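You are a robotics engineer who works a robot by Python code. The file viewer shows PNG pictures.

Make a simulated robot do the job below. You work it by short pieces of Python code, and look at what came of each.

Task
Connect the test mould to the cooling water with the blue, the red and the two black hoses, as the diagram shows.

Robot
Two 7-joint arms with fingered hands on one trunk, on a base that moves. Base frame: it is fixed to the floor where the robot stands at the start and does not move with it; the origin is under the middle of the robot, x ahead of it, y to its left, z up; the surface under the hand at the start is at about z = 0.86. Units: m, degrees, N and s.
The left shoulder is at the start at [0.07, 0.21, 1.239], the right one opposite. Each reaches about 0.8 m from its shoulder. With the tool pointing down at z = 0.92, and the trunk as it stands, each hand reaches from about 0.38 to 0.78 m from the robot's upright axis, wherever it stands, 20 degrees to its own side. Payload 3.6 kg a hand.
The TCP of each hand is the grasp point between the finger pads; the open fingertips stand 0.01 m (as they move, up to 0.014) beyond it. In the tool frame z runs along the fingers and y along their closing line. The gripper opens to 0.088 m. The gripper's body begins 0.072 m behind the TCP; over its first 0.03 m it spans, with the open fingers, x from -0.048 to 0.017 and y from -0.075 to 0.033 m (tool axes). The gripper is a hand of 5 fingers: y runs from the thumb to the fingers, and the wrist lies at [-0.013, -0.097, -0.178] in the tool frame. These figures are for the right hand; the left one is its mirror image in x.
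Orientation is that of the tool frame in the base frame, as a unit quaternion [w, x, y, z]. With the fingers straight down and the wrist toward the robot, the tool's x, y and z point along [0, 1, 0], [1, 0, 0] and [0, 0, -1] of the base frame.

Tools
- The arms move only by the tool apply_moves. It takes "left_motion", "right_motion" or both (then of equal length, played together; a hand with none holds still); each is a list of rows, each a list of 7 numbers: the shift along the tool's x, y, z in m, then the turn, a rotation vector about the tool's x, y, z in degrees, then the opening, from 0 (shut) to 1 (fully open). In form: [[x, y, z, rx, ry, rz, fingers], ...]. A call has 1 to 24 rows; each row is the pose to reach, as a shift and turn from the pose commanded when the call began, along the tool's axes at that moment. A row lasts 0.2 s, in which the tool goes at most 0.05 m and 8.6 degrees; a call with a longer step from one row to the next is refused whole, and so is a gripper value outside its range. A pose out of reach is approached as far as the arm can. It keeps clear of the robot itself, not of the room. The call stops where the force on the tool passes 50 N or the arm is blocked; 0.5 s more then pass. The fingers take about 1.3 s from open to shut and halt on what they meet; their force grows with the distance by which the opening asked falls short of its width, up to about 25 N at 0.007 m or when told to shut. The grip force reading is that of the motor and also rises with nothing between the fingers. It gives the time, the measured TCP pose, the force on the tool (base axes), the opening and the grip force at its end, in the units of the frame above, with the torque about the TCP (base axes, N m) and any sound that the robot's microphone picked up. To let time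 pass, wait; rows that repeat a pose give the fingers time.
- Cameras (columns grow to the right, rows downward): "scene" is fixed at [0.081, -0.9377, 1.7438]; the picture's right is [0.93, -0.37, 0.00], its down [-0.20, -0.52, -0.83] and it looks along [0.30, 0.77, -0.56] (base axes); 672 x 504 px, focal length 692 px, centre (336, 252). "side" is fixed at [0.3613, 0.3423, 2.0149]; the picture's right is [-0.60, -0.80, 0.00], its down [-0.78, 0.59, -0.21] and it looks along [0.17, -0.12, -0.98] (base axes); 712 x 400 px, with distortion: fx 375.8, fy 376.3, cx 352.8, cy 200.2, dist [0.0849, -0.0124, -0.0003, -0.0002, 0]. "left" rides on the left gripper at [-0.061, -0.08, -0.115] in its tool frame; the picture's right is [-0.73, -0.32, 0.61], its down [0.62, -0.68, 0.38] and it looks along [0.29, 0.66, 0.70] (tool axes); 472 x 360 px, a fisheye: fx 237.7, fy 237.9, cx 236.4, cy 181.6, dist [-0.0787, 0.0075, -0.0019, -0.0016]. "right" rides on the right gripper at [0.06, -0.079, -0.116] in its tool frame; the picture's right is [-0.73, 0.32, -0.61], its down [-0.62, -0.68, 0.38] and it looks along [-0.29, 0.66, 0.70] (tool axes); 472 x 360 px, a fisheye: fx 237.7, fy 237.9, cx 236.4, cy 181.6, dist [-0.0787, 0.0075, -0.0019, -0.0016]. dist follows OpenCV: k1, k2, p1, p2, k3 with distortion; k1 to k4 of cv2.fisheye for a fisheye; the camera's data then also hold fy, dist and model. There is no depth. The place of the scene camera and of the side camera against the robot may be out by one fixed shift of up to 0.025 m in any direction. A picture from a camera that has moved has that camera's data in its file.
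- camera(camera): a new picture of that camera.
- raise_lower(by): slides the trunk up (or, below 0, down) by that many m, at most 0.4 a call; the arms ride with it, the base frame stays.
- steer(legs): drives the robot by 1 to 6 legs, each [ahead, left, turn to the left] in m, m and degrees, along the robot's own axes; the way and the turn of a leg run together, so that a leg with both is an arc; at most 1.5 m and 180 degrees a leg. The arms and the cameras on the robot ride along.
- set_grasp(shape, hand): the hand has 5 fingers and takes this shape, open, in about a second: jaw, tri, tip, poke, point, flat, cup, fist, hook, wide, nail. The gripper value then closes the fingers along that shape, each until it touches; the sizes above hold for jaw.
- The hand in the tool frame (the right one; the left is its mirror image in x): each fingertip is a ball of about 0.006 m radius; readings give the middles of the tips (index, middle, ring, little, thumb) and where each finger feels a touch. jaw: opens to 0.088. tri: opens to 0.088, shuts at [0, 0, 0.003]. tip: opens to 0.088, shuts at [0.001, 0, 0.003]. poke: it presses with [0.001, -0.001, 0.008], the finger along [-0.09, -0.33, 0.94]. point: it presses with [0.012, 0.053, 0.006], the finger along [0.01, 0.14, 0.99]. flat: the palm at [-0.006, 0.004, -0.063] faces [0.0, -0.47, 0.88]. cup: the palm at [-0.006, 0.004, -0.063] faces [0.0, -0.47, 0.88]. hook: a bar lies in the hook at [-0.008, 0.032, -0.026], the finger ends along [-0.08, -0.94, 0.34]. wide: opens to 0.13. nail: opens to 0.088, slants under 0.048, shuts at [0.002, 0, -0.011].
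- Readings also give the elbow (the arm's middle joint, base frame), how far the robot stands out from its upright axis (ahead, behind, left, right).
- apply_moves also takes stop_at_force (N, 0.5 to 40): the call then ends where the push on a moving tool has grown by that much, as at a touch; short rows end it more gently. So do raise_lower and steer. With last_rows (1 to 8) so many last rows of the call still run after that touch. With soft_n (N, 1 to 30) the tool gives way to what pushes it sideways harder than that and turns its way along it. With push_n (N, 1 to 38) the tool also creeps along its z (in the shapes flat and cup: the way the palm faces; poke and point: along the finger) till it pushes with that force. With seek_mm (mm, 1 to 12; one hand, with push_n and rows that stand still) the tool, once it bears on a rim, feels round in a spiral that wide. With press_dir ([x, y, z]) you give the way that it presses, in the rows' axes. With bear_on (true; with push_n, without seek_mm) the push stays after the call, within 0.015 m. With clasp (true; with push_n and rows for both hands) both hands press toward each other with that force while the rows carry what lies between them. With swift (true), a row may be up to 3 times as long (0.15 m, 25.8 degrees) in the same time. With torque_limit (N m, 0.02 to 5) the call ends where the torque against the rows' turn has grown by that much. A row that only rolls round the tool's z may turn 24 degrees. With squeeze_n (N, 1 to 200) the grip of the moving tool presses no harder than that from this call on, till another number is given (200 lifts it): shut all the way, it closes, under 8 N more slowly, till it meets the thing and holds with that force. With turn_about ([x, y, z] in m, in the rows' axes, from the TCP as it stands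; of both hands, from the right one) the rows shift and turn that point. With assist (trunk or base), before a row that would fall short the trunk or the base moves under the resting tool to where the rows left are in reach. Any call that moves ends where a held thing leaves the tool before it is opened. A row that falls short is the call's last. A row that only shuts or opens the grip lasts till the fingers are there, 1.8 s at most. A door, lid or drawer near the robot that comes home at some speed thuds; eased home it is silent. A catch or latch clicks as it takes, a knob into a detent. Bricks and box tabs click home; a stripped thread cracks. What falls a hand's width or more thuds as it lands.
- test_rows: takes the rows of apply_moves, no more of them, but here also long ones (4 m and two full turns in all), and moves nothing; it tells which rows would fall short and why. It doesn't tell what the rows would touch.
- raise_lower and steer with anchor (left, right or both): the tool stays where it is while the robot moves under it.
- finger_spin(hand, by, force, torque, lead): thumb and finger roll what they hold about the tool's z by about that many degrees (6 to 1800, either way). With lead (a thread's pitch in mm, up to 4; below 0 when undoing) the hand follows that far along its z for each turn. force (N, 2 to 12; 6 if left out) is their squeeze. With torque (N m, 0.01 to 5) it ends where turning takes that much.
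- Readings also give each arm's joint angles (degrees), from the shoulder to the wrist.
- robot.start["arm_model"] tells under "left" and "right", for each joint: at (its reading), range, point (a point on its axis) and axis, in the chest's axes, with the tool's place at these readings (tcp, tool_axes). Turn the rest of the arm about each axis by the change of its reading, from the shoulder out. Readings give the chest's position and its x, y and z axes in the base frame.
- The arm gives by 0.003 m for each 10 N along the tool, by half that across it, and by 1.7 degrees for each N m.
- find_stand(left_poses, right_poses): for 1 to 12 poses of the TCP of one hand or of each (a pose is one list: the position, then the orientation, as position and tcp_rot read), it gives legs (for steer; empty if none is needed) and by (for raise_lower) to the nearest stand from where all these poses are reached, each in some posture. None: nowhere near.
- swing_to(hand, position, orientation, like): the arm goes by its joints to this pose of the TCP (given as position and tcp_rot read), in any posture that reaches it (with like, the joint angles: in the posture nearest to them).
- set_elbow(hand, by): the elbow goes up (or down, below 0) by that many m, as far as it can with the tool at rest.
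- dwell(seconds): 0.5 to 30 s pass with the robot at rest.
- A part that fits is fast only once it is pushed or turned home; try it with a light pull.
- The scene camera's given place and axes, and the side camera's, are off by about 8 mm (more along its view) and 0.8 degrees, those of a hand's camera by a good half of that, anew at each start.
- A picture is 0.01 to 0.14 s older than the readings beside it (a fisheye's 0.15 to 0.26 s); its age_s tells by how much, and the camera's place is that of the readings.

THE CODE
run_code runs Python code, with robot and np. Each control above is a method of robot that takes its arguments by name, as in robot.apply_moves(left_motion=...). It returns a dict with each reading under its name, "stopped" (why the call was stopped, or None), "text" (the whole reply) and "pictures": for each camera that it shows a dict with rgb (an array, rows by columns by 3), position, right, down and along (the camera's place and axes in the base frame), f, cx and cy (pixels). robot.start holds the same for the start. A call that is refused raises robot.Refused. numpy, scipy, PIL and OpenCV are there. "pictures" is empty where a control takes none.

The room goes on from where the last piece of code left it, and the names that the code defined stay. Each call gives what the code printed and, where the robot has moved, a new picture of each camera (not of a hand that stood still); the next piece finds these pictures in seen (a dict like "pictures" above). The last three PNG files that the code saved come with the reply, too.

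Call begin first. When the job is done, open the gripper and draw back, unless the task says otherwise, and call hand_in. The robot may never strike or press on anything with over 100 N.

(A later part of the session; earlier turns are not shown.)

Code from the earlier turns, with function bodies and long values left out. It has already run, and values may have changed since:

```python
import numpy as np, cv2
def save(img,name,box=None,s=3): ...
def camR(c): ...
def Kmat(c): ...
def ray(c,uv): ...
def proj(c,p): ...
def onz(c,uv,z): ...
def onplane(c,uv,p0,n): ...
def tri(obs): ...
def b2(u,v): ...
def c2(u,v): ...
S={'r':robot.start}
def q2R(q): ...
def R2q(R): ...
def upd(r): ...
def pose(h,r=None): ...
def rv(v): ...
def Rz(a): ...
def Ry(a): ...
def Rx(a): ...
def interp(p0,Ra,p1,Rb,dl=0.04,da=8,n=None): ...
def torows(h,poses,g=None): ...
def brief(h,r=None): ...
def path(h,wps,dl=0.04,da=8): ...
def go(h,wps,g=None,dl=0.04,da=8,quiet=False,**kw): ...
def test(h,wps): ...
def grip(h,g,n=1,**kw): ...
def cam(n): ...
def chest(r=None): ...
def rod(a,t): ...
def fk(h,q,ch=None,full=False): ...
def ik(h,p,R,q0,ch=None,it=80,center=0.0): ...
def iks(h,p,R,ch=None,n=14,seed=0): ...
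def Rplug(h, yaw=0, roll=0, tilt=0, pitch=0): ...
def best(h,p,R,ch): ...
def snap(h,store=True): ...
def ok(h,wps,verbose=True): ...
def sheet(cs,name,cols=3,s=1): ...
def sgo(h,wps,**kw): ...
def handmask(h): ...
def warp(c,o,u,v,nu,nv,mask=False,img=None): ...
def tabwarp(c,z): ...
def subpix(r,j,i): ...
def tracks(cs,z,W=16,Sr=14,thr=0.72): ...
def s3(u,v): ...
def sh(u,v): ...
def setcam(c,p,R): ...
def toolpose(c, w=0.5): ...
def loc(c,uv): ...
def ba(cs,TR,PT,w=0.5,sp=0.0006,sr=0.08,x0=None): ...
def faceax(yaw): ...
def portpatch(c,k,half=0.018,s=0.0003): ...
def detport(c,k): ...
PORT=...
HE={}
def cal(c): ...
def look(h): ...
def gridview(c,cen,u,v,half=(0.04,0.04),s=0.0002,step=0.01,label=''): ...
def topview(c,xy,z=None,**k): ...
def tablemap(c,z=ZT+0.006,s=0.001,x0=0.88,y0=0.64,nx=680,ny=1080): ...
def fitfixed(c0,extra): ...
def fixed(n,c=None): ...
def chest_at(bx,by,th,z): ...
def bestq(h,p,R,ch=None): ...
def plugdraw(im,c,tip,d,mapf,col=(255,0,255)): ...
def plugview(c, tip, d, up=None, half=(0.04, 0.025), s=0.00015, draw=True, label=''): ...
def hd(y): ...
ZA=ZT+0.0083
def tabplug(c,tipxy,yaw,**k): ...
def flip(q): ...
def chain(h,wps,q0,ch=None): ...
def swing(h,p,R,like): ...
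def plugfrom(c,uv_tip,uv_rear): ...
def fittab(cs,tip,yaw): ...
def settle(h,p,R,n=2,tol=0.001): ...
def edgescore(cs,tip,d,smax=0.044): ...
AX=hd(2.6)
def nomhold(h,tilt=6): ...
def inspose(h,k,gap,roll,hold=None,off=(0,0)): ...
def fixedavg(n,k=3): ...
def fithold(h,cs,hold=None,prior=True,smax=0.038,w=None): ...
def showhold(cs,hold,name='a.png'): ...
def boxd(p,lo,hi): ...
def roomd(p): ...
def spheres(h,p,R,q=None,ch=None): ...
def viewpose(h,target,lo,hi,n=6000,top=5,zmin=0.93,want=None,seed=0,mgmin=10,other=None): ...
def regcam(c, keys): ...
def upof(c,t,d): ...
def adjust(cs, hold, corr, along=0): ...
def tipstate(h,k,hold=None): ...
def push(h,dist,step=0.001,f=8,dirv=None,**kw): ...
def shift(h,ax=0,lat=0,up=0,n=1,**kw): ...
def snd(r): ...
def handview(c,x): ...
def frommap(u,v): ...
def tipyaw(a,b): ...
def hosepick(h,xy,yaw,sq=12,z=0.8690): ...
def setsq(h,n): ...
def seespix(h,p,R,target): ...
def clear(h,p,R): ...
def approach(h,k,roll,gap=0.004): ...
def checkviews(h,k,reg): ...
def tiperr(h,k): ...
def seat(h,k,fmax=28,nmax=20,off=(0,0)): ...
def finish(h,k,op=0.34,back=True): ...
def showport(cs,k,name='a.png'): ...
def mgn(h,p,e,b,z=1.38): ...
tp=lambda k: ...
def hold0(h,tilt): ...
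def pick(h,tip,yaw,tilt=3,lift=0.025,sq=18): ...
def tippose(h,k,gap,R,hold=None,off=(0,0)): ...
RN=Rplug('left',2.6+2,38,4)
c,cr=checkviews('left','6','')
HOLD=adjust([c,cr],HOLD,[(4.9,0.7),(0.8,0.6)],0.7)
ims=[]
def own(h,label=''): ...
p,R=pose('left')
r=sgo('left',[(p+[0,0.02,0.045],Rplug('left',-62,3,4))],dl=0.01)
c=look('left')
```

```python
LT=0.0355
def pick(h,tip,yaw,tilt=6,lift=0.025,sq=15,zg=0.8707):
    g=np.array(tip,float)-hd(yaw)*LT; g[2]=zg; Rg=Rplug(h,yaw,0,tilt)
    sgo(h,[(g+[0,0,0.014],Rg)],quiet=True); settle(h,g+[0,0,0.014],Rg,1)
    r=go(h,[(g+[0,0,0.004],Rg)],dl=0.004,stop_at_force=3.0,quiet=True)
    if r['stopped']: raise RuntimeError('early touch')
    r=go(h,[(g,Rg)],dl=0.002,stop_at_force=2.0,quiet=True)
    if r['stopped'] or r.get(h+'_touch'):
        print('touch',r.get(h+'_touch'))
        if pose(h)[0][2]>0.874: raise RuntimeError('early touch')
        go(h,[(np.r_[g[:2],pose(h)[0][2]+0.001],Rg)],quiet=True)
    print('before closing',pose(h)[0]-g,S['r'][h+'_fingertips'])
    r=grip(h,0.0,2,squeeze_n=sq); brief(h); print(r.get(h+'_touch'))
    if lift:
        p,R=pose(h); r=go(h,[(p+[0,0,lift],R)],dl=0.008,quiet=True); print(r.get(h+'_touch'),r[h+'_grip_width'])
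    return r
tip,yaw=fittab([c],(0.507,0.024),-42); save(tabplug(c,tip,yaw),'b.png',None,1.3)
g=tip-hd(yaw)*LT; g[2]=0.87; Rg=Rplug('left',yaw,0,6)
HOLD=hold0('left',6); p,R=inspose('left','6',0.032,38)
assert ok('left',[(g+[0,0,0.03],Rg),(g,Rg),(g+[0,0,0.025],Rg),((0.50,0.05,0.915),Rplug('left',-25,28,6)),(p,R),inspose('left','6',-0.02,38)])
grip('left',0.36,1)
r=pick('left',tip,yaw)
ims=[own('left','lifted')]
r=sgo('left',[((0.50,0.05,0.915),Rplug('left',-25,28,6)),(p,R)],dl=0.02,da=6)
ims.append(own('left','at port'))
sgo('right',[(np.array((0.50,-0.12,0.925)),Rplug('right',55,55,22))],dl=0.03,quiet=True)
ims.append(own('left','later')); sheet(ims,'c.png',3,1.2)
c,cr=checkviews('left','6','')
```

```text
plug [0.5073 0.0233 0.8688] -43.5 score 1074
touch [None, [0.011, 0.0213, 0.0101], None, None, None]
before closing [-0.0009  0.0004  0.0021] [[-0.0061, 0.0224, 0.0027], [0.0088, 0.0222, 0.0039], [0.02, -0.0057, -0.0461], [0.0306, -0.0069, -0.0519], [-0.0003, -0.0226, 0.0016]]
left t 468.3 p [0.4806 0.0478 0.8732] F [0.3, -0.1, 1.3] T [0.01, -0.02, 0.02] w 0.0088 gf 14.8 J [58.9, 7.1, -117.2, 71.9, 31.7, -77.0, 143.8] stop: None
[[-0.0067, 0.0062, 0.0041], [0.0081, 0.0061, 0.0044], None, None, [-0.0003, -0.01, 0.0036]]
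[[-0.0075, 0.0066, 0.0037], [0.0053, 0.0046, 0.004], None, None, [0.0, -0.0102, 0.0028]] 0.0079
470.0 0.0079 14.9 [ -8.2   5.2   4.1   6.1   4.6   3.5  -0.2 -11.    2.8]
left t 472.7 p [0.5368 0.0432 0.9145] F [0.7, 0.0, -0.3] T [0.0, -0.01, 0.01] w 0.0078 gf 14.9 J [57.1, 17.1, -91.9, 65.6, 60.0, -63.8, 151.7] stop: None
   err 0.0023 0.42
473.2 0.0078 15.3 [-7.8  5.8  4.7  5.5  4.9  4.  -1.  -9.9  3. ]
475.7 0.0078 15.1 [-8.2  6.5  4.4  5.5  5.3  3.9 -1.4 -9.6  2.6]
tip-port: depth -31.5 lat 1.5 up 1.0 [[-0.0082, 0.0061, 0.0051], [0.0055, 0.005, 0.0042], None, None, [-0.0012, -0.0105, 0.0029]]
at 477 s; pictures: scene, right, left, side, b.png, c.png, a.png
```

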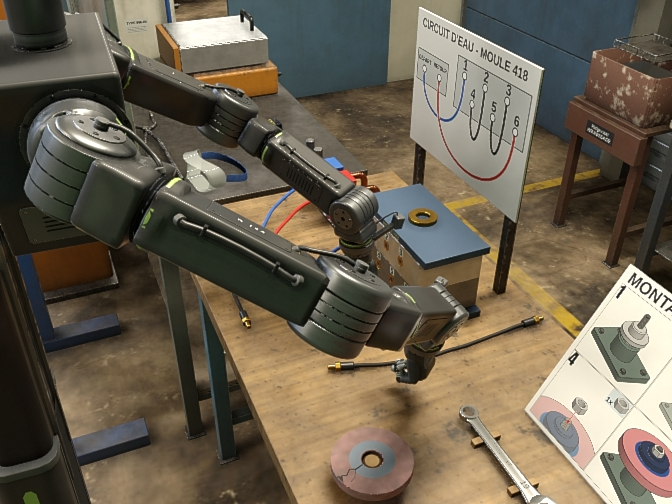

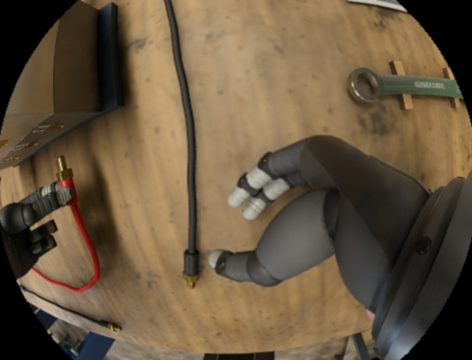

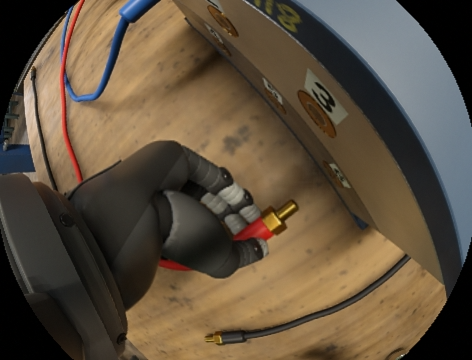

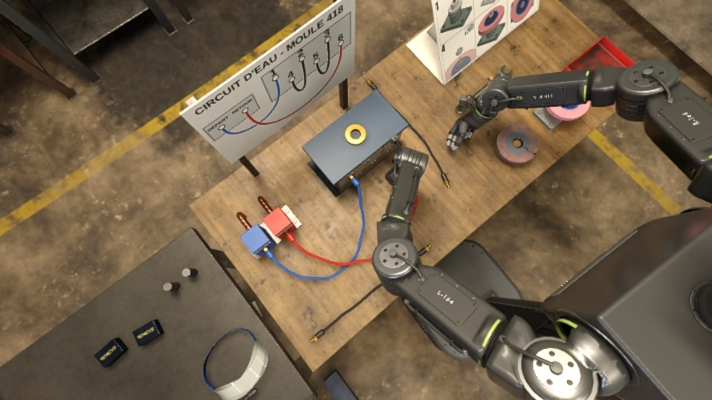

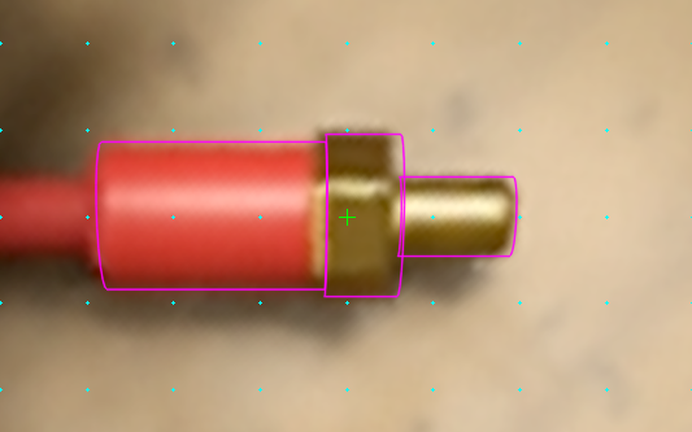

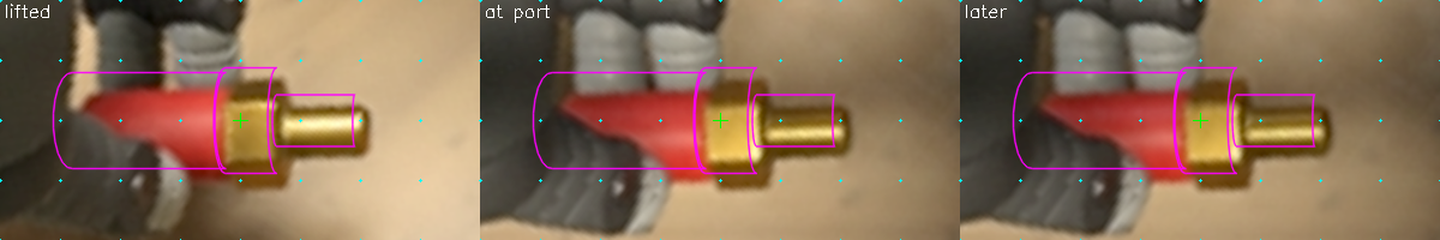

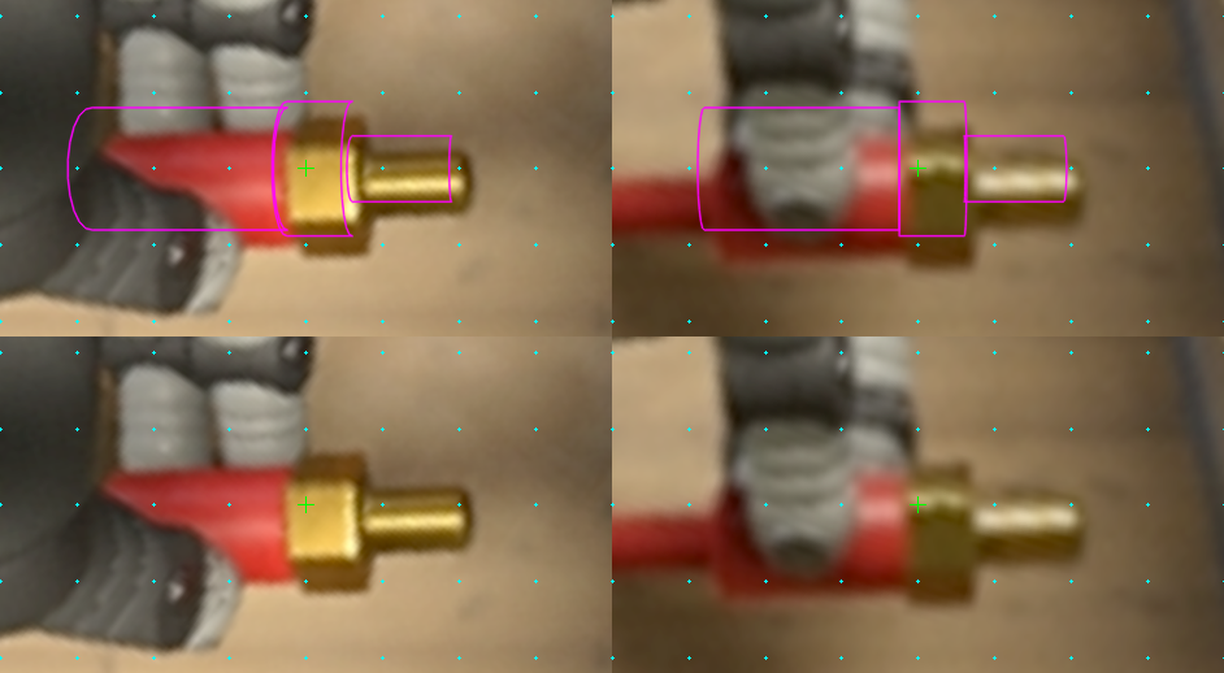

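```python
HOLD=adjust([c,cr],HOLD,[(-1.9,-2.9),(-2.7,-4.3)],1.7)
approach('left','6',38,gap=0.005)
p,R=pose('left'); print(R@HE['left'][0]+p)
c,cr=checkviews('left','6','')
```

```text
hold (array([-0.0357, -0.0015,  0.0084]), array([-0.9973,  0.0205,  0.0699])) | world tip [0.5725 0.0405 0.912 ] yaw 3.9 pitch 1.4
depth -8.7 lat 0.9 up -0.7 F [-0.4  0.6  0.2] w 0.0078 stop: None sound: None
depth -5.0 lat -0.9 up 0.9 F [-0.6  0.3 -0.2] w 0.0078 stop: None sound: None
[0.6099 0.063  1.0647]
tip-port: depth -5.5 lat -0.8 up 0.9 [[-0.0084, 0.0064, 0.0036], [0.006, 0.0054, 0.0052], None, None, [-0.0012, -0.0105, 0.0034]]
at 481 s; pictures: scene, left, side, a.png
```

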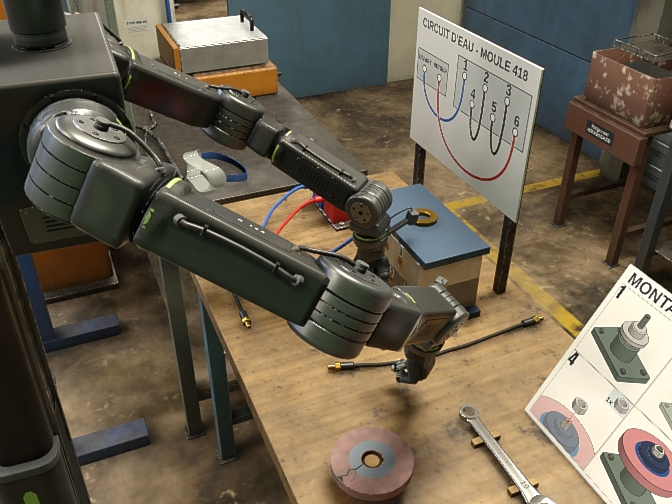

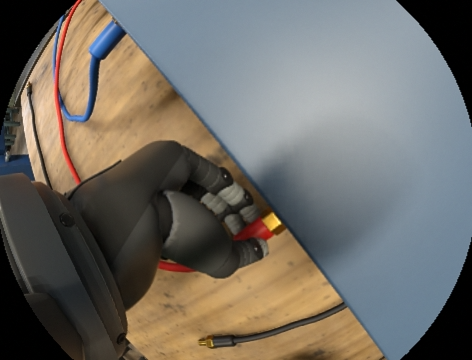

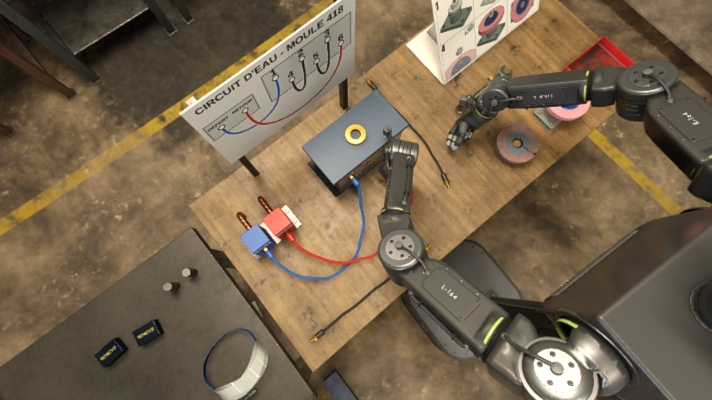

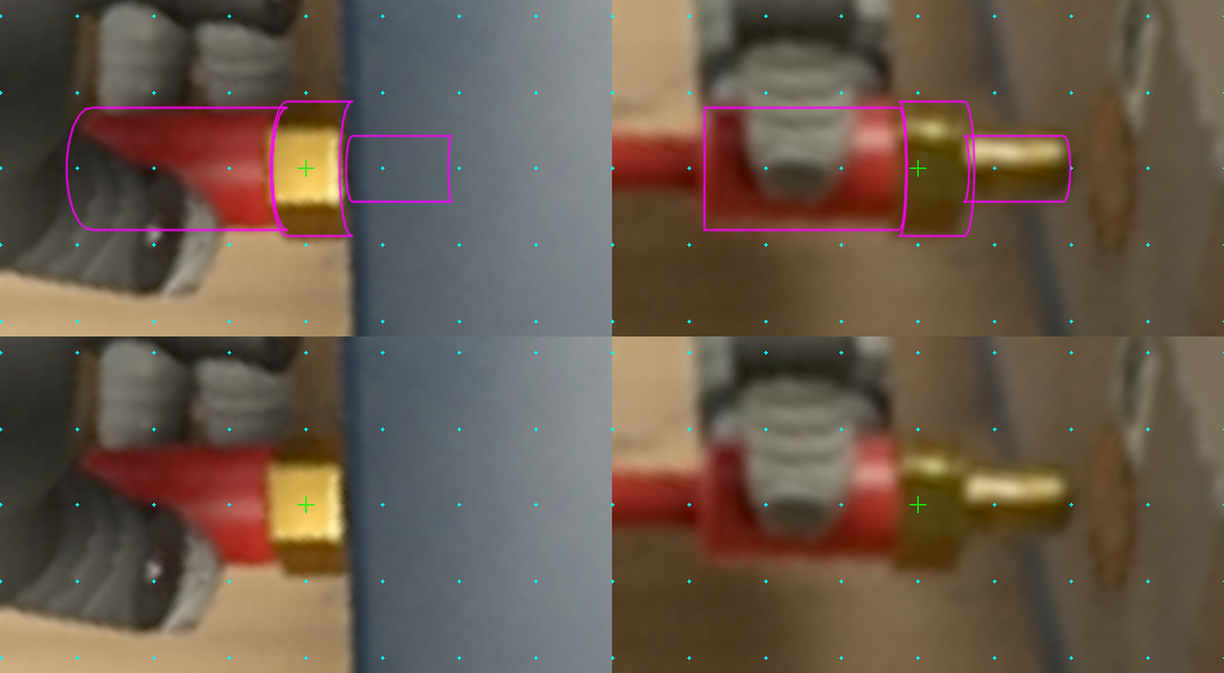

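```python
def touches(h):
    T=S['r'].get(h+'_touch') or [None]*5
    return None if any(T[i] is None for i in (0,1,4)) else np.array([T[0],T[1],T[4]])*1e3
def seat(h,k,fmax=25,nmax=20,off=(0,0),side=True,dmax=23):
    o='left' if h=='right' else 'right'; T0=touches(h); ims=[]; res=False
    for i in range(nmax):
        e=tiperr(h,k); F=np.array(S['r'][h+'_force']); fa=-F@AX
        if fa>fmax: print('force limit'); break
        if e[0]<2.5 and fa>8: print('on the rim'); break
        if e[0]>dmax: print('too deep'); break
        cl=np.clip(-0.5*(e[1]-off[0]),-1,1); cu=np.clip(-0.5*(e[2]-off[1]),-1,1)
        if F@hd(92.6)*cl<0 and abs(F@hd(92.6))>4: cl=0
        if F[2]*cu<0 and abs(F[2])>4: cu=0
        r=shift(h,2.0 if e[0]<3 else 2.5,cl,cu,n=2); T=touches(h); e=tiperr(h,k)
        print(e.round(1),r[h+'_force'],r[h+'_grip_width'],None if T is None else T.ravel().round(1))
        s=snd(r)
        if side and e[0]>0:
            c=dict(cam(o)); c['tp'],c['tR']=pose(o); c['hand']=o; c=cal(c)
            ims.append(plugview(c,PORT[k]+AX*0.005,AX,upof(c,PORT[k],AX),half=(0.035,0.02),s=0.0002,draw=False,label='%.0f mm %.0f N'%(e[0],-np.array(r[h+'_force'])@AX)))
        if s: res=True; break
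        if r['stopped']: print(r['stopped']); break
        if T is None or np.abs(T[:,2]-T0[:,2]).max()>3.2: print('contacts shifted'); break
    if ims: sheet(ims,'c.png',4,1.0)
    return res
res=seat('left','6'); print(res)
```

```text
[-4.2 -0.1 -1.2] [0.2, -0.3, -0.3] 0.0078 [ -8.    5.8   3.8   6.4   5.2   4.1  -1.3 -10.4   2.4]
[-1.9 -0.6 -0.5] [0.0, 0.0, 0.3] 0.0078 [ -7.8   6.2   3.9   6.1   4.4   4.3  -1.3 -10.    3.2]
[ 0.5 -1.   1.2] [0.6, -0.7, -0.9] 0.0078 [ -8.3   6.    3.9   6.5   5.3   3.8  -1.7 -10.3   2.9]
[ 2.  -1.   1.1] [0.4, 0.2, -0.8] 0.0078 [ -7.4   5.7   4.1   5.7   5.8   4.2  -0.8 -10.2   2.5]
[ 3.  -1.4 -0.2] [-1.1, -0.2, -0.4] 0.0078 [ -7.7   6.3   4.1   5.9   4.8   3.8  -1.  -10.2   3. ]
[ 5.8  0.3 -0.6] [-3.0, 0.4, -0.3] 0.0078 [ -7.3   4.5   4.3   5.7   4.9   4.    0.2 -10.1   3.9]
[ 5.3  1.1 -0.4] [-4.8, -0.2, -0.3] 0.008 [ -7.2   4.6   4.9   6.6   4.3   4.1  -0.2 -10.7   2.8]
[9.2 0.9 0.9] [-5.6, -0.8, -1.2] 0.0067 [-6.6  5.8  4.7  8.2  5.2  5.3  0.5 -9.7  3.1]
[11.4 -0.3 -0.4] [-8.8, -0.8, -0.9] 0.0066 [ -7.5   6.    4.2   7.5   4.9   5.3   0.8 -10.3   3.5]
[11.5  1.9  0.3] [-11.0, 0.4, -0.2] 0.007 [-6.8  5.4  3.8  7.8  6.   4.8  0.9 -8.3  3.5]
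[12.3 -0.3 -1.3] [-14.2, 1.9, -0.6] 0.0071 [-6.7  6.   4.   6.5  5.6  4.7  1.2 -9.8  3.1]
[17.1 -0.5 -0. ] [-12.5, 1.4, -1.5] 0.0072 [-6.   5.5  5.3  8.6  4.8  5.5  1.1 -8.9  2.3]
   SOUND ['heard: snap']
True
at 490 s; pictures: scene, left, side, c.png
```

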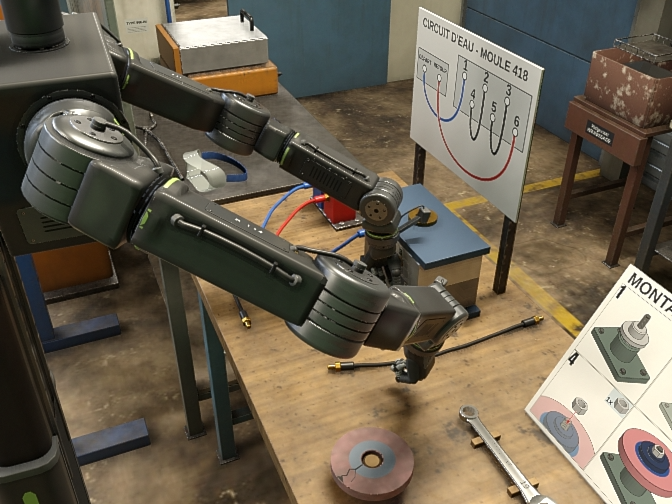

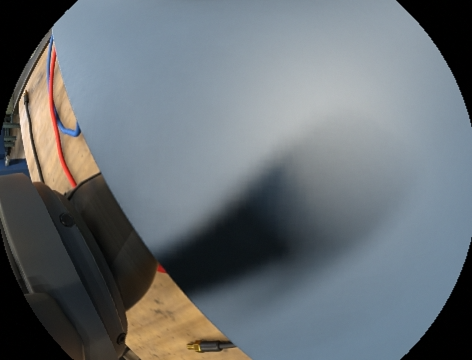

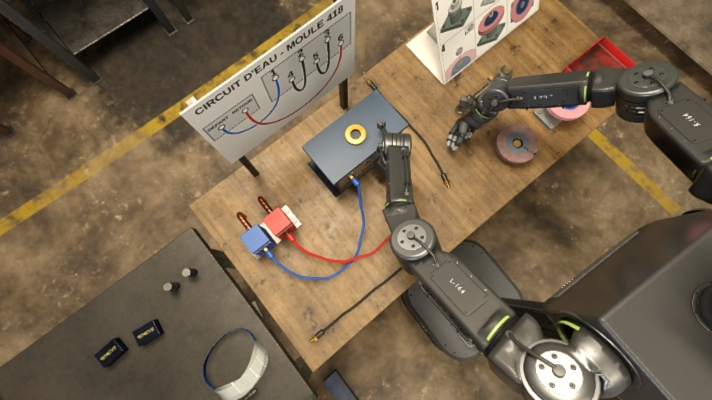

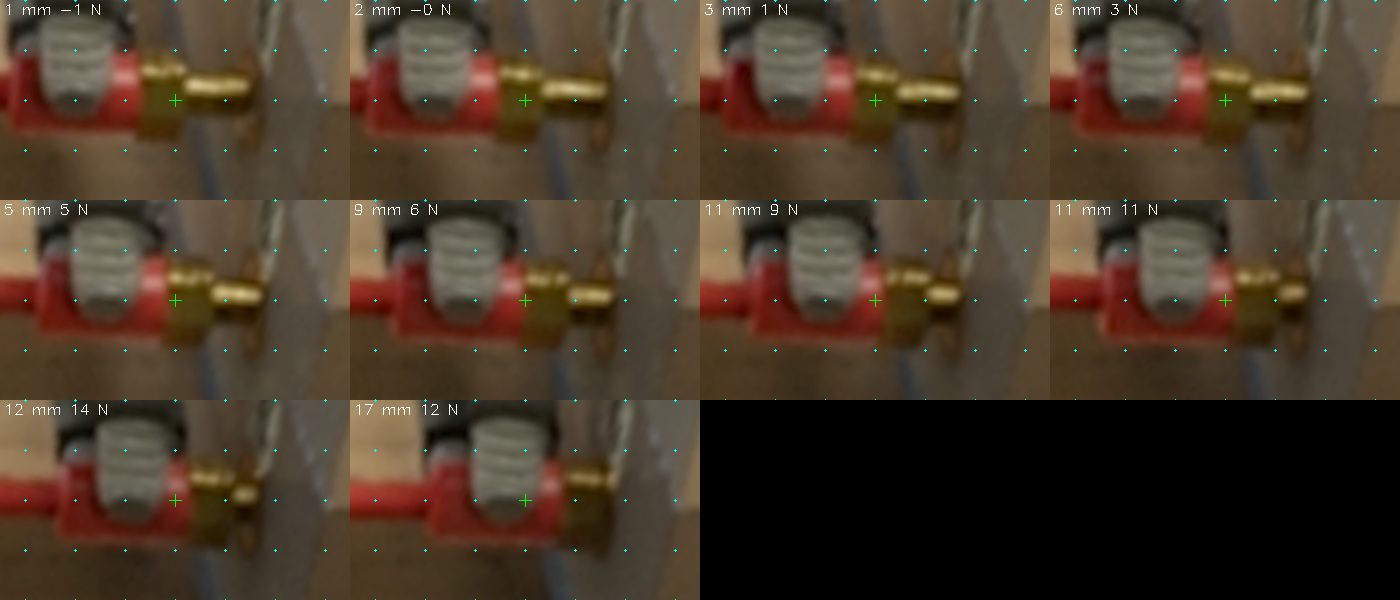

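```python
finish('left','6',op=0.32)
c=look('left'); cr=look('right'); showport([c,cr],'6','a.png')
sgo('right',[((0.47,-0.22,1.04),Rplug('right',80,20,8)),((0.45,-0.34,1.16),Rplug('right',100,0,0))],quiet=True)
sgo('left',[((0.48,0.10,1.07),Rplug('left',-30,30,6)),((0.47,0.42,1.13),Rplug('left',-60,15,6))])
save(tablemap(fixed('side')),'b.png',None,1)
```

```text
depth 14.3 lat -0.5 up 0.7 F [ 4.6  1.5 -0.9] w 0.0074 stop: None sound: None
pull held: True
left t 495.2 p [0.5798 0.0466 0.9169] F [-0.2, 0.3, 0.1] T [-0.01, 0.0, 0.02] w 0.0285 gf 0.1 J [58.2, 9.3, -87.7, 46.4, 65.8, -63.3, 135.8] stop: None
left t 505.3 p [0.4688 0.423  1.1293] F [-0.3, -0.3, -0.6] T [0.01, 0.01, -0.01] w 0.0285 gf 0.0 J [95.7, 81.9, -111.1, 105.0, 69.9, -58.4, 63.0] stop: None
   err 0.0033 0.36
at 505 s; pictures: scene, right, left, side, a.png, b.png
```

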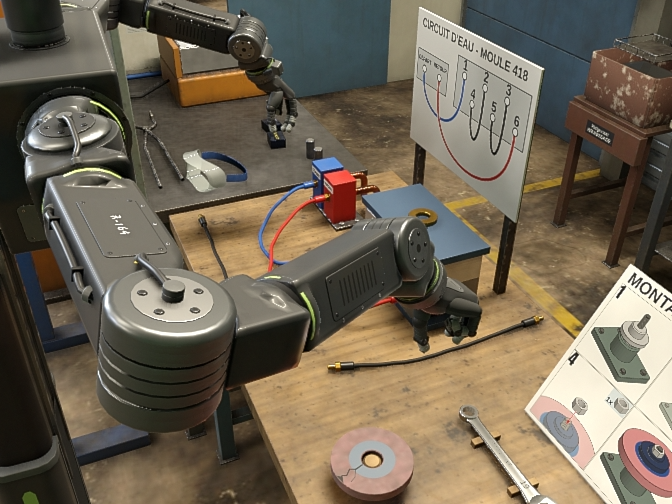

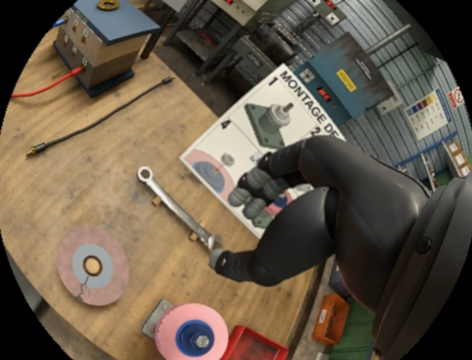

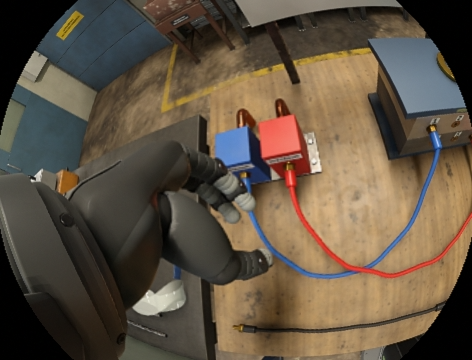

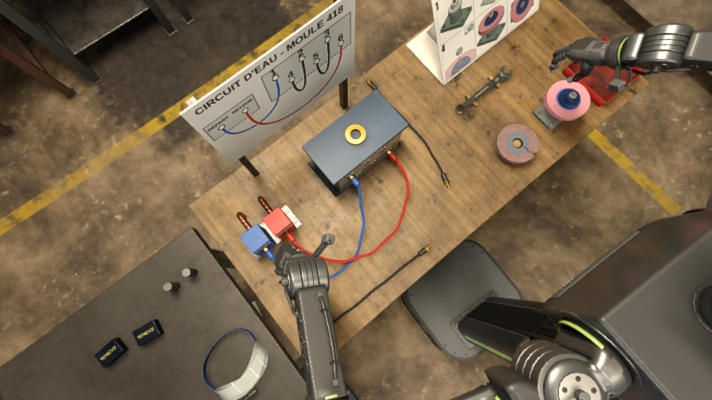

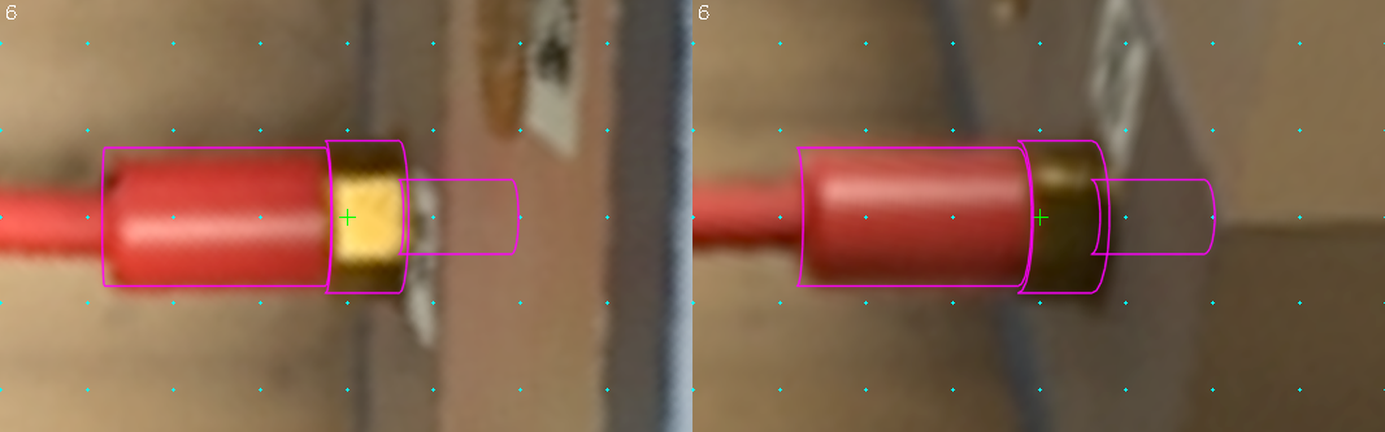

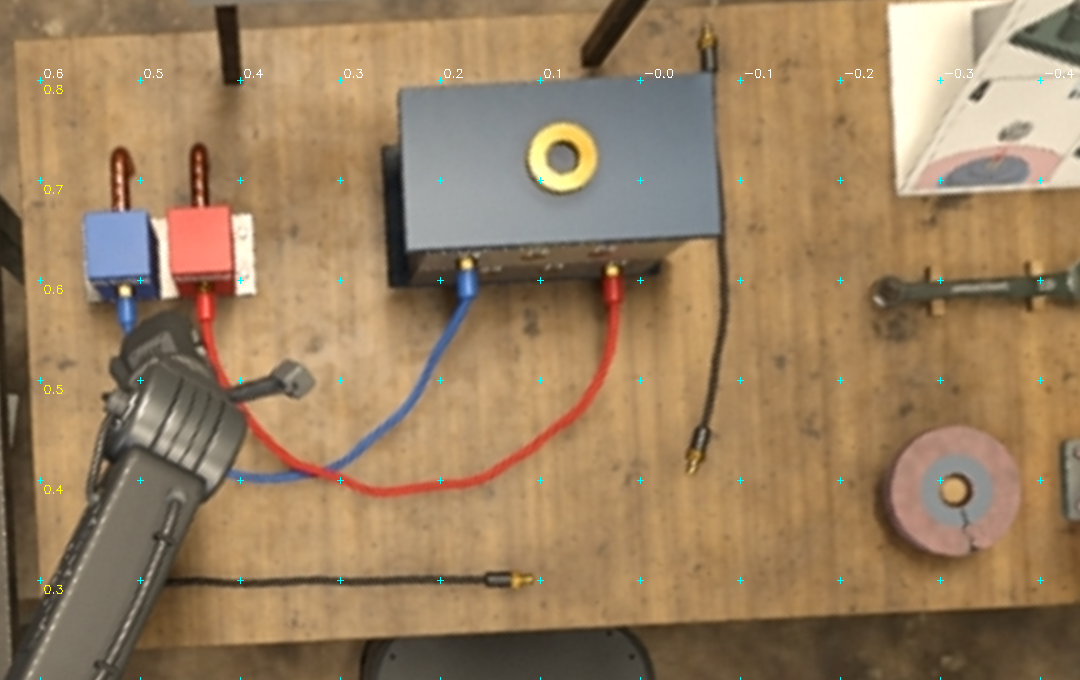

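```python
for b in [(0,0.13,0),(0,0.17,0),(-0.02,0.17,0),(0.02,0.17,0),(0,0.17,-8),(0,0.14,10)]:
  for z in (1.39,):
    print(b,z,'blk2',[mgn('right',(0.305,y,0.871),(92,0,6),b,z) for y in (0.19,0.14,0.08)],[mgn('right',(0.35,y,0.871),(92,0,6),b,z) for y in (0.19,0.14,0.08)],'R4',mgn('right',tp('4'),(2.6,42,6),b,z),'blk1',mgn('right',(0.44,-0.06,0.871),(165,0,6),b,z),'R5',[mgn('right',tp('5'),(2.6,ro,6),b,z) for ro in (15,20)])
o=chain('left',[((0.30,0.145,0.95),Rplug('left',-90,0,6)),((0.30,0.145,0.871),Rplug('left',-90,0,6)),((0.31,0.0,0.89),Rplug('left',-110,0,6)),((0.32,-0.21,0.875),Rplug('left',-115,0,6))],[60,40,-110,110,10,-60,100])
print(S['r']['stands out'])
```

```text
(0, 0.13, 0) 1.39 blk2 [3, 8, 12] [7, 9, 14] R4 19 blk1 48 R5 [-99, 14]
(0, 0.17, 0) 1.39 blk2 [7, 11, 15] [9, 12, 18] R4 27 blk1 44 R5 [12, 16]
(-0.02, 0.17, 0) 1.39 blk2 [7, 11, 16] [11, 14, 20] R4 20 blk1 42 R5 [-99, 15]
(0.02, 0.17, 0) 1.39 blk2 [9, 12, 15] [7, 11, 16] R4 29 blk1 47 R5 [12, 16]
(0, 0.17, -8) 1.39 blk2 [9, 12, 17] [12, 15, 20] R4 -99 blk1 41 R5 [-99, -99]
(0, 0.14, 10) 1.39 blk2 [1, -99, -99] [1, -99, -99] R4 30 blk1 50 R5 [13, 17]
0 [0.3   0.145 0.95 ] 13 [ 24.  56. -89. 128. -13. -68.  97.] [0.15 0.45 1.23]
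1 [0.3   0.145 0.871] 18 [ 14.  49. -82. 111. -20. -58.  98.] [0.13 0.42 1.19]
2 [0.31 0.   0.89] 22 [ 17.  30. -80. 107. -11. -59.  71.] [0.16 0.34 1.14]
3 [ 0.32  -0.21   0.875] 14 [ 19.  -9. -80.  68. -13. -56.  66.] [0.17 0.13 1.13]
[0.517, 0.267, 0.573, 0.581]
at 505 s; pictures: none, as the robot has not moved
```

```python
tip,yaw=tipyaw((533,580),(485,579)); print(tip,yaw)
g=tip-hd(yaw)*LT; g[2]=0.8708; Rg=Rplug('left',yaw,0,6)
wp=[((0.42,0.28,1.06),Rplug('left',-85,5,6)),(g+[0.02,0.02,0.09],Rg),(g+[0,0,0.04],Rg)]
drag=[((0.34,0.09,0.89),Rplug('left',-90,0,6)),((0.35,-0.08,0.89),Rplug('left',-100,0,6)),((0.325,-0.20,0.885),Rplug('left',-108,0,6))]
assert ok('left',wp+[(g,Rg)]+drag)
sgo('left',wp,g=0.36)
c=look('left'); t2,y2=fittab([c],tip,yaw); sheet([tabplug(c,tip,yaw),tabplug(c,t2,y2)],'a.png',2,1.3)
```

```text
[0.3    0.107  0.8688] -91.19348942398204
left t 508.7 p [0.3016 0.1435 0.912 ] F [-0.3, -0.2, 0.0] T [-0.01, -0.01, -0.02] w 0.0307 gf 0.0 J [49.0, 48.0, -120.8, 121.0, -14.5, -68.3, 117.2] stop: None
   err 0.0018 0.33
plug [0.302  0.1072 0.8688] -87.5 score 809
at 509 s; pictures: scene, left, side, a.png
```

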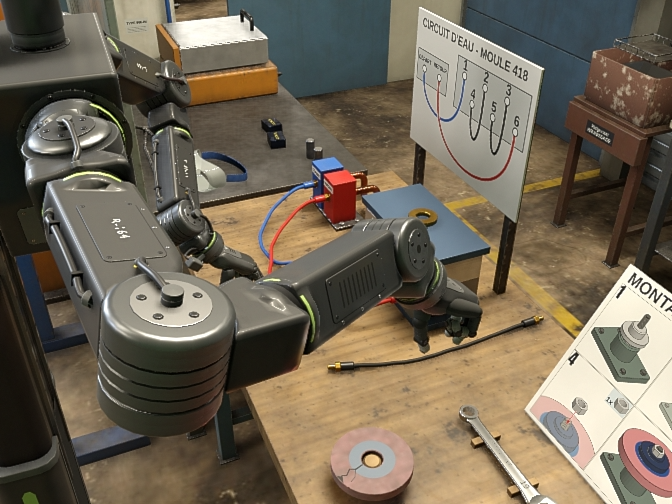

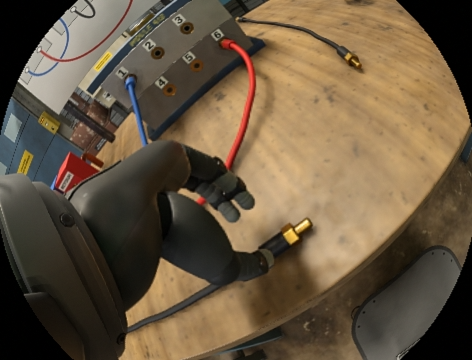

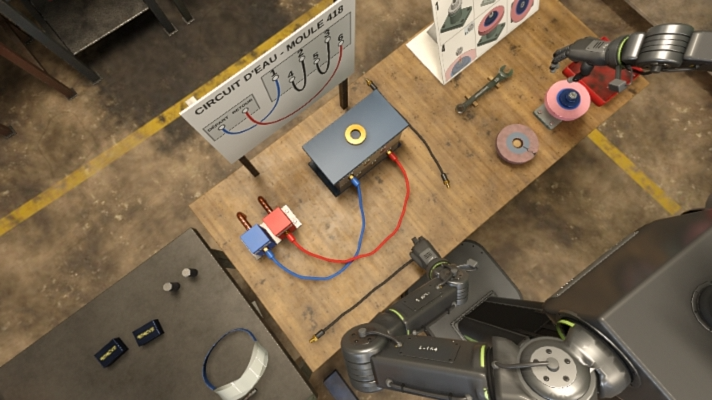

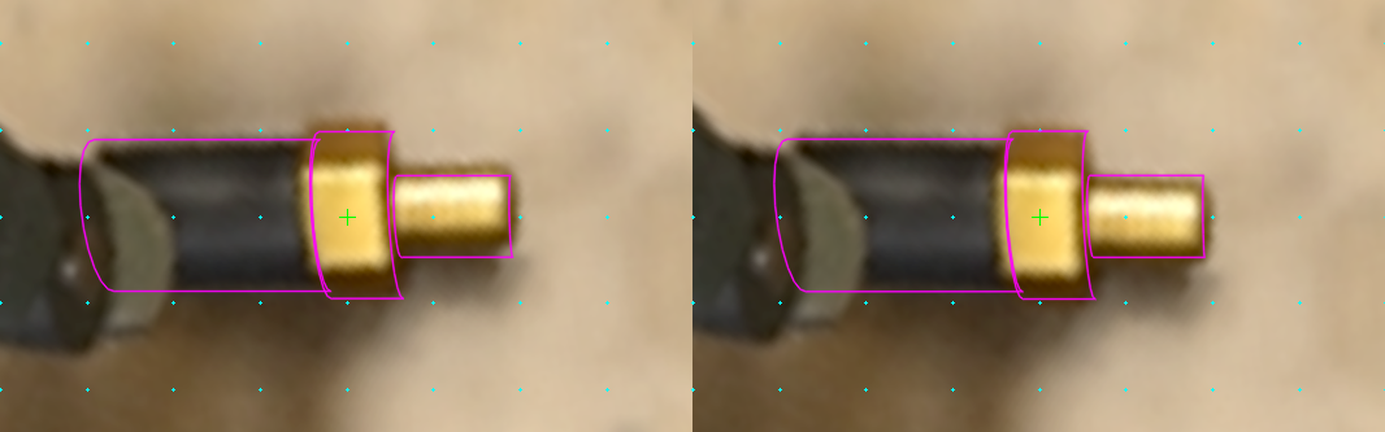

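```python
r=pick('left',t2,y2,lift=0.018,sq=12)
r=sgo('left',drag,dl=0.018); print(r.get('left_touch'))
r=go('left',[((0.325,-0.20,0.872),Rplug('left',-108,0,6))],dl=0.004,stop_at_force=3)
grip('left',0.36,1); p,R=pose('left')
sgo('left',[(p+[0,0,0.06],R),((0.42,0.05,1.06),Rplug('left',-100,5,6)),((0.50,0.25,1.12),Rplug('left',-70,20,6))])
save(tablemap(fixed('side')),'b.png',None,1); print(S['r']['left_elbow'],S['r']['stands out'])
```

```text
touch [None, [0.0098, 0.0196, 0.0094], None, None, None]
before closing [-0.0021 -0.0006  0.0005] [[-0.0075, 0.0223, 0.0034], [0.0068, 0.0218, 0.0028], [0.0207, -0.0061, -0.0476], [0.031, -0.0074, -0.0517], [0.0, -0.0219, 0.0033]]
left t 515.0 p [0.2987 0.1421 0.8713] F [-0.1, -0.4, 0.5] T [0.0, -0.01, 0.0] w 0.011 gf 12.2 J [43.2, 44.3, -118.4, 112.8, -16.3, -67.4, 122.0] stop: None
[[-0.0082, 0.0079, 0.004], [0.0084, 0.0078, 0.003], None, None, [-0.0006, -0.0085, 0.0024]]
[[-0.009, 0.0081, 0.0044], [0.0077, 0.0081, 0.0033], None, None, [-0.0003, -0.0081, 0.0027]] 0.0102
left t 520.8 p [ 0.324  -0.1996  0.8829] F [-0.5, 0.9, -0.8] T [-0.03, -0.01, -0.03] w 0.0099 gf 12.1 J [35.1, -8.1, -101.5, 72.2, -1.5, -65.0, 91.2] stop: None
   err 0.0024 0.34
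[[-0.0085, 0.0067, 0.0044], [0.0072, 0.0076, 0.0025], None, None, [0.001, -0.008, 0.0029]]
left t 521.8 p [ 0.3251 -0.2002  0.8737] F [0.2, 0.2, 0.2] T [0.03, 0.0, -0.01] w 0.01 gf 11.8 J [31.1, -8.2, -97.1, 69.5, -5.1, -62.8, 87.5] stop: None
   err 0.0017 0.26
left t 527.4 p [0.5007 0.252  1.1211] F [-0.2, -0.1, -0.3] T [-0.01, -0.01, -0.01] w 0.0316 gf 0.1 J [73.2, 60.3, -83.6, 107.1, 65.7, -73.5, 72.2] stop: None
   err 0.0024 0.51
[0.2419, 0.4635, 1.356] [0.556, 0.267, 0.53, 0.582]
at 527 s; pictures: scene, left, side, b.png
```

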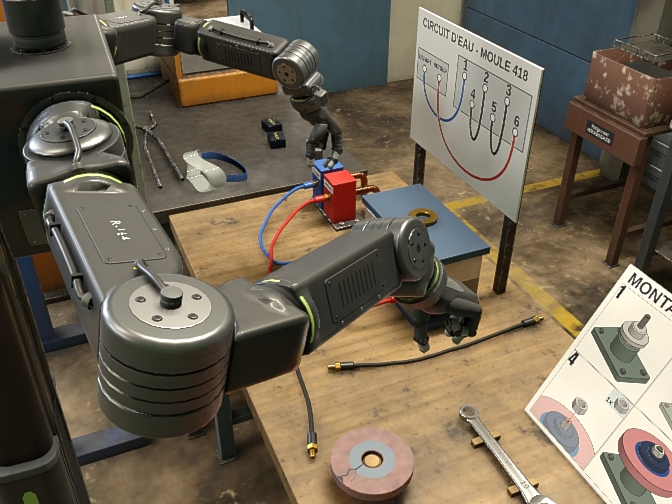

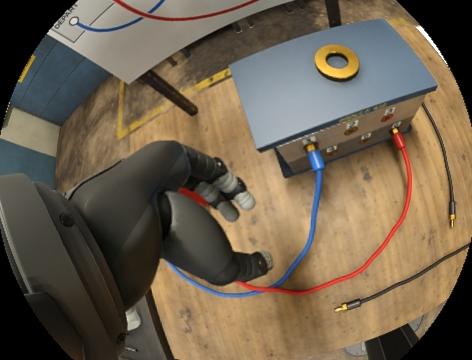

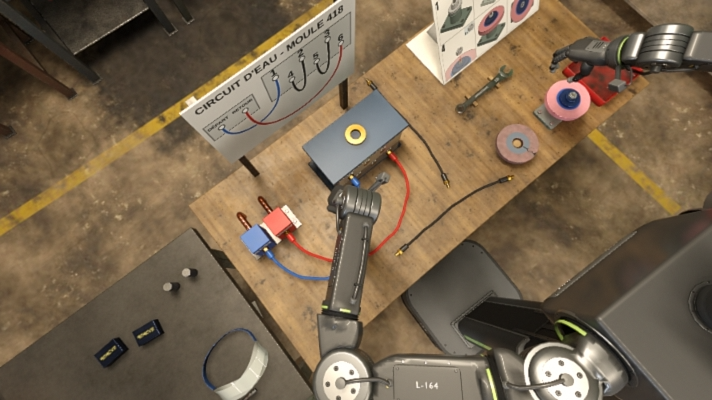

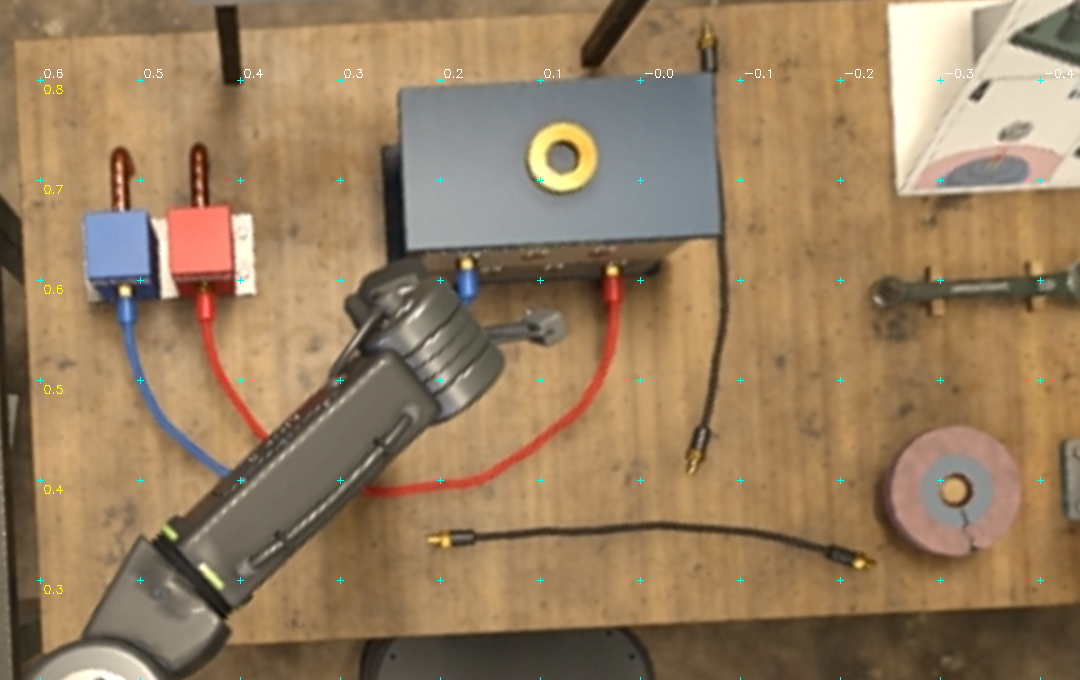

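```python
sgo('left',[((0.55,0.26,1.13),Rplug('left',-70,20,6))],quiet=True)
for i in range(4):
    print(S['r']['left_elbow'],S['r']['stands out'],S['r']['left_joint angles'])
    if S['r']['stands out'][2]<0.40: break
    r=upd(robot.set_elbow(hand='left',by=-0.07))
print(S['r']['left_elbow'],S['r']['stands out'],S['r']['left_joint angles'])
```

```text
[0.2668, 0.4414, 1.361] [0.606, 0.267, 0.509, 0.582] [76.1, 54.2, -84.8, 94.4, 68.1, -71.9, 66.0]
[0.2624, 0.437, 1.3158] [0.606, 0.267, 0.51, 0.582] [62.7, 51.9, -65.1, 94.5, 61.4, -80.6, 62.1]
[0.2647, 0.4375, 1.3154] [0.606, 0.267, 0.51, 0.582] [62.7, 51.9, -65.2, 94.6, 61.3, -80.6, 62.1]
[0.2647, 0.4375, 1.3154] [0.606, 0.267, 0.51, 0.582] [62.7, 51.9, -65.2, 94.5, 61.3, -80.6, 62.1]
[0.2608, 0.4356, 1.3133] [0.606, 0.267, 0.51, 0.582] [62.7, 51.9, -65.2, 94.5, 61.3, -80.6, 62.1]
at 531 s; pictures: scene, left, side
```

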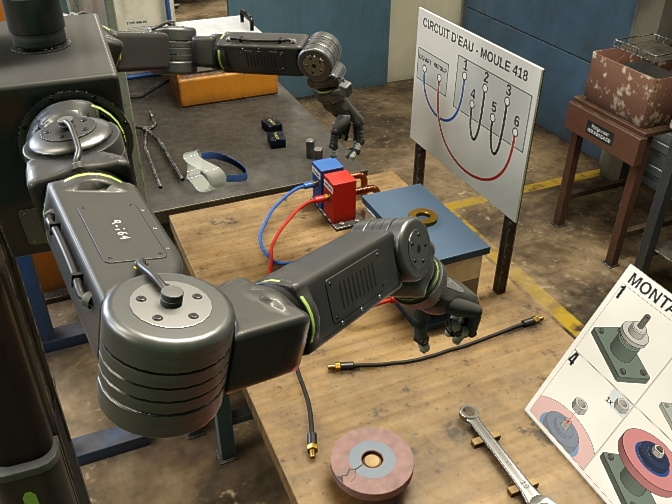

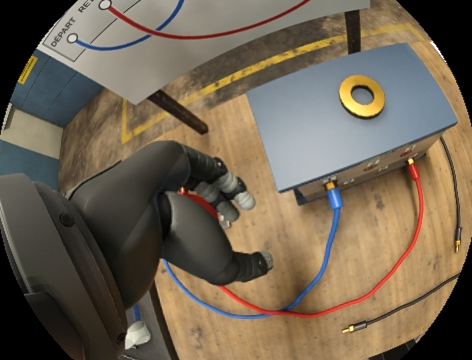

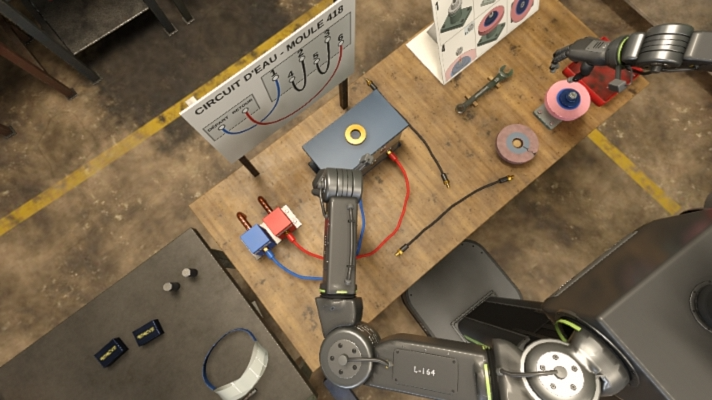

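```python
qc=np.array(S['r']['left_joint angles'])
for p,e in [((0.62,0.15,1.10),(-90,0,0)),((0.65,0.20,1.10),(-90,-10,0)),((0.68,0.22,1.10),(-95,-15,0)),((0.70,0.25,1.10),(-95,-20,0))]:
    print(e); chain('left',[(pose('left')),(p,Rplug('left',*e))],qc); print(ok('left',[(p,Rplug('left',*e))]))
```

```text
(-90, 0, 0)
0 [0.5497 0.2576 1.1277] 21 [  97.   52. -114.   94.   79.  -60.   70.] [0.28 0.43 1.42]
1 [0.62 0.15 1.1 ] 25 [  89.   35. -111.   87.   52.  -51.   73.] [0.34 0.36 1.39]
True
(-90, -10, 0)
0 [0.5497 0.2576 1.1277] 21 [  97.   52. -114.   94.   79.  -60.   70.] [0.28 0.43 1.42]
1 [0.65 0.2  1.1 ] 27 [  84.   41. -108.   86.   37.  -44.   76.] [0.32 0.39 1.37]
True
(-95, -15, 0)
0 [0.5497 0.2576 1.1277] 21 [  97.   52. -114.   94.   79.  -60.   70.] [0.28 0.43 1.42]
1 [0.68 0.22 1.1 ] 29 [  81.   42. -104.   79.   34.  -33.   70.] [0.31 0.39 1.35]
True
(-95, -20, 0)
0 [0.5497 0.2576 1.1277] 21 [  97.   52. -114.   94.   79.  -60.   70.] [0.28 0.43 1.42]
1 [0.7  0.25 1.1 ] 28 [  77.   43. -100.   74.   28.  -27.   71.] [0.31 0.4  1.34]
True
at 531 s; pictures: scene, side
```

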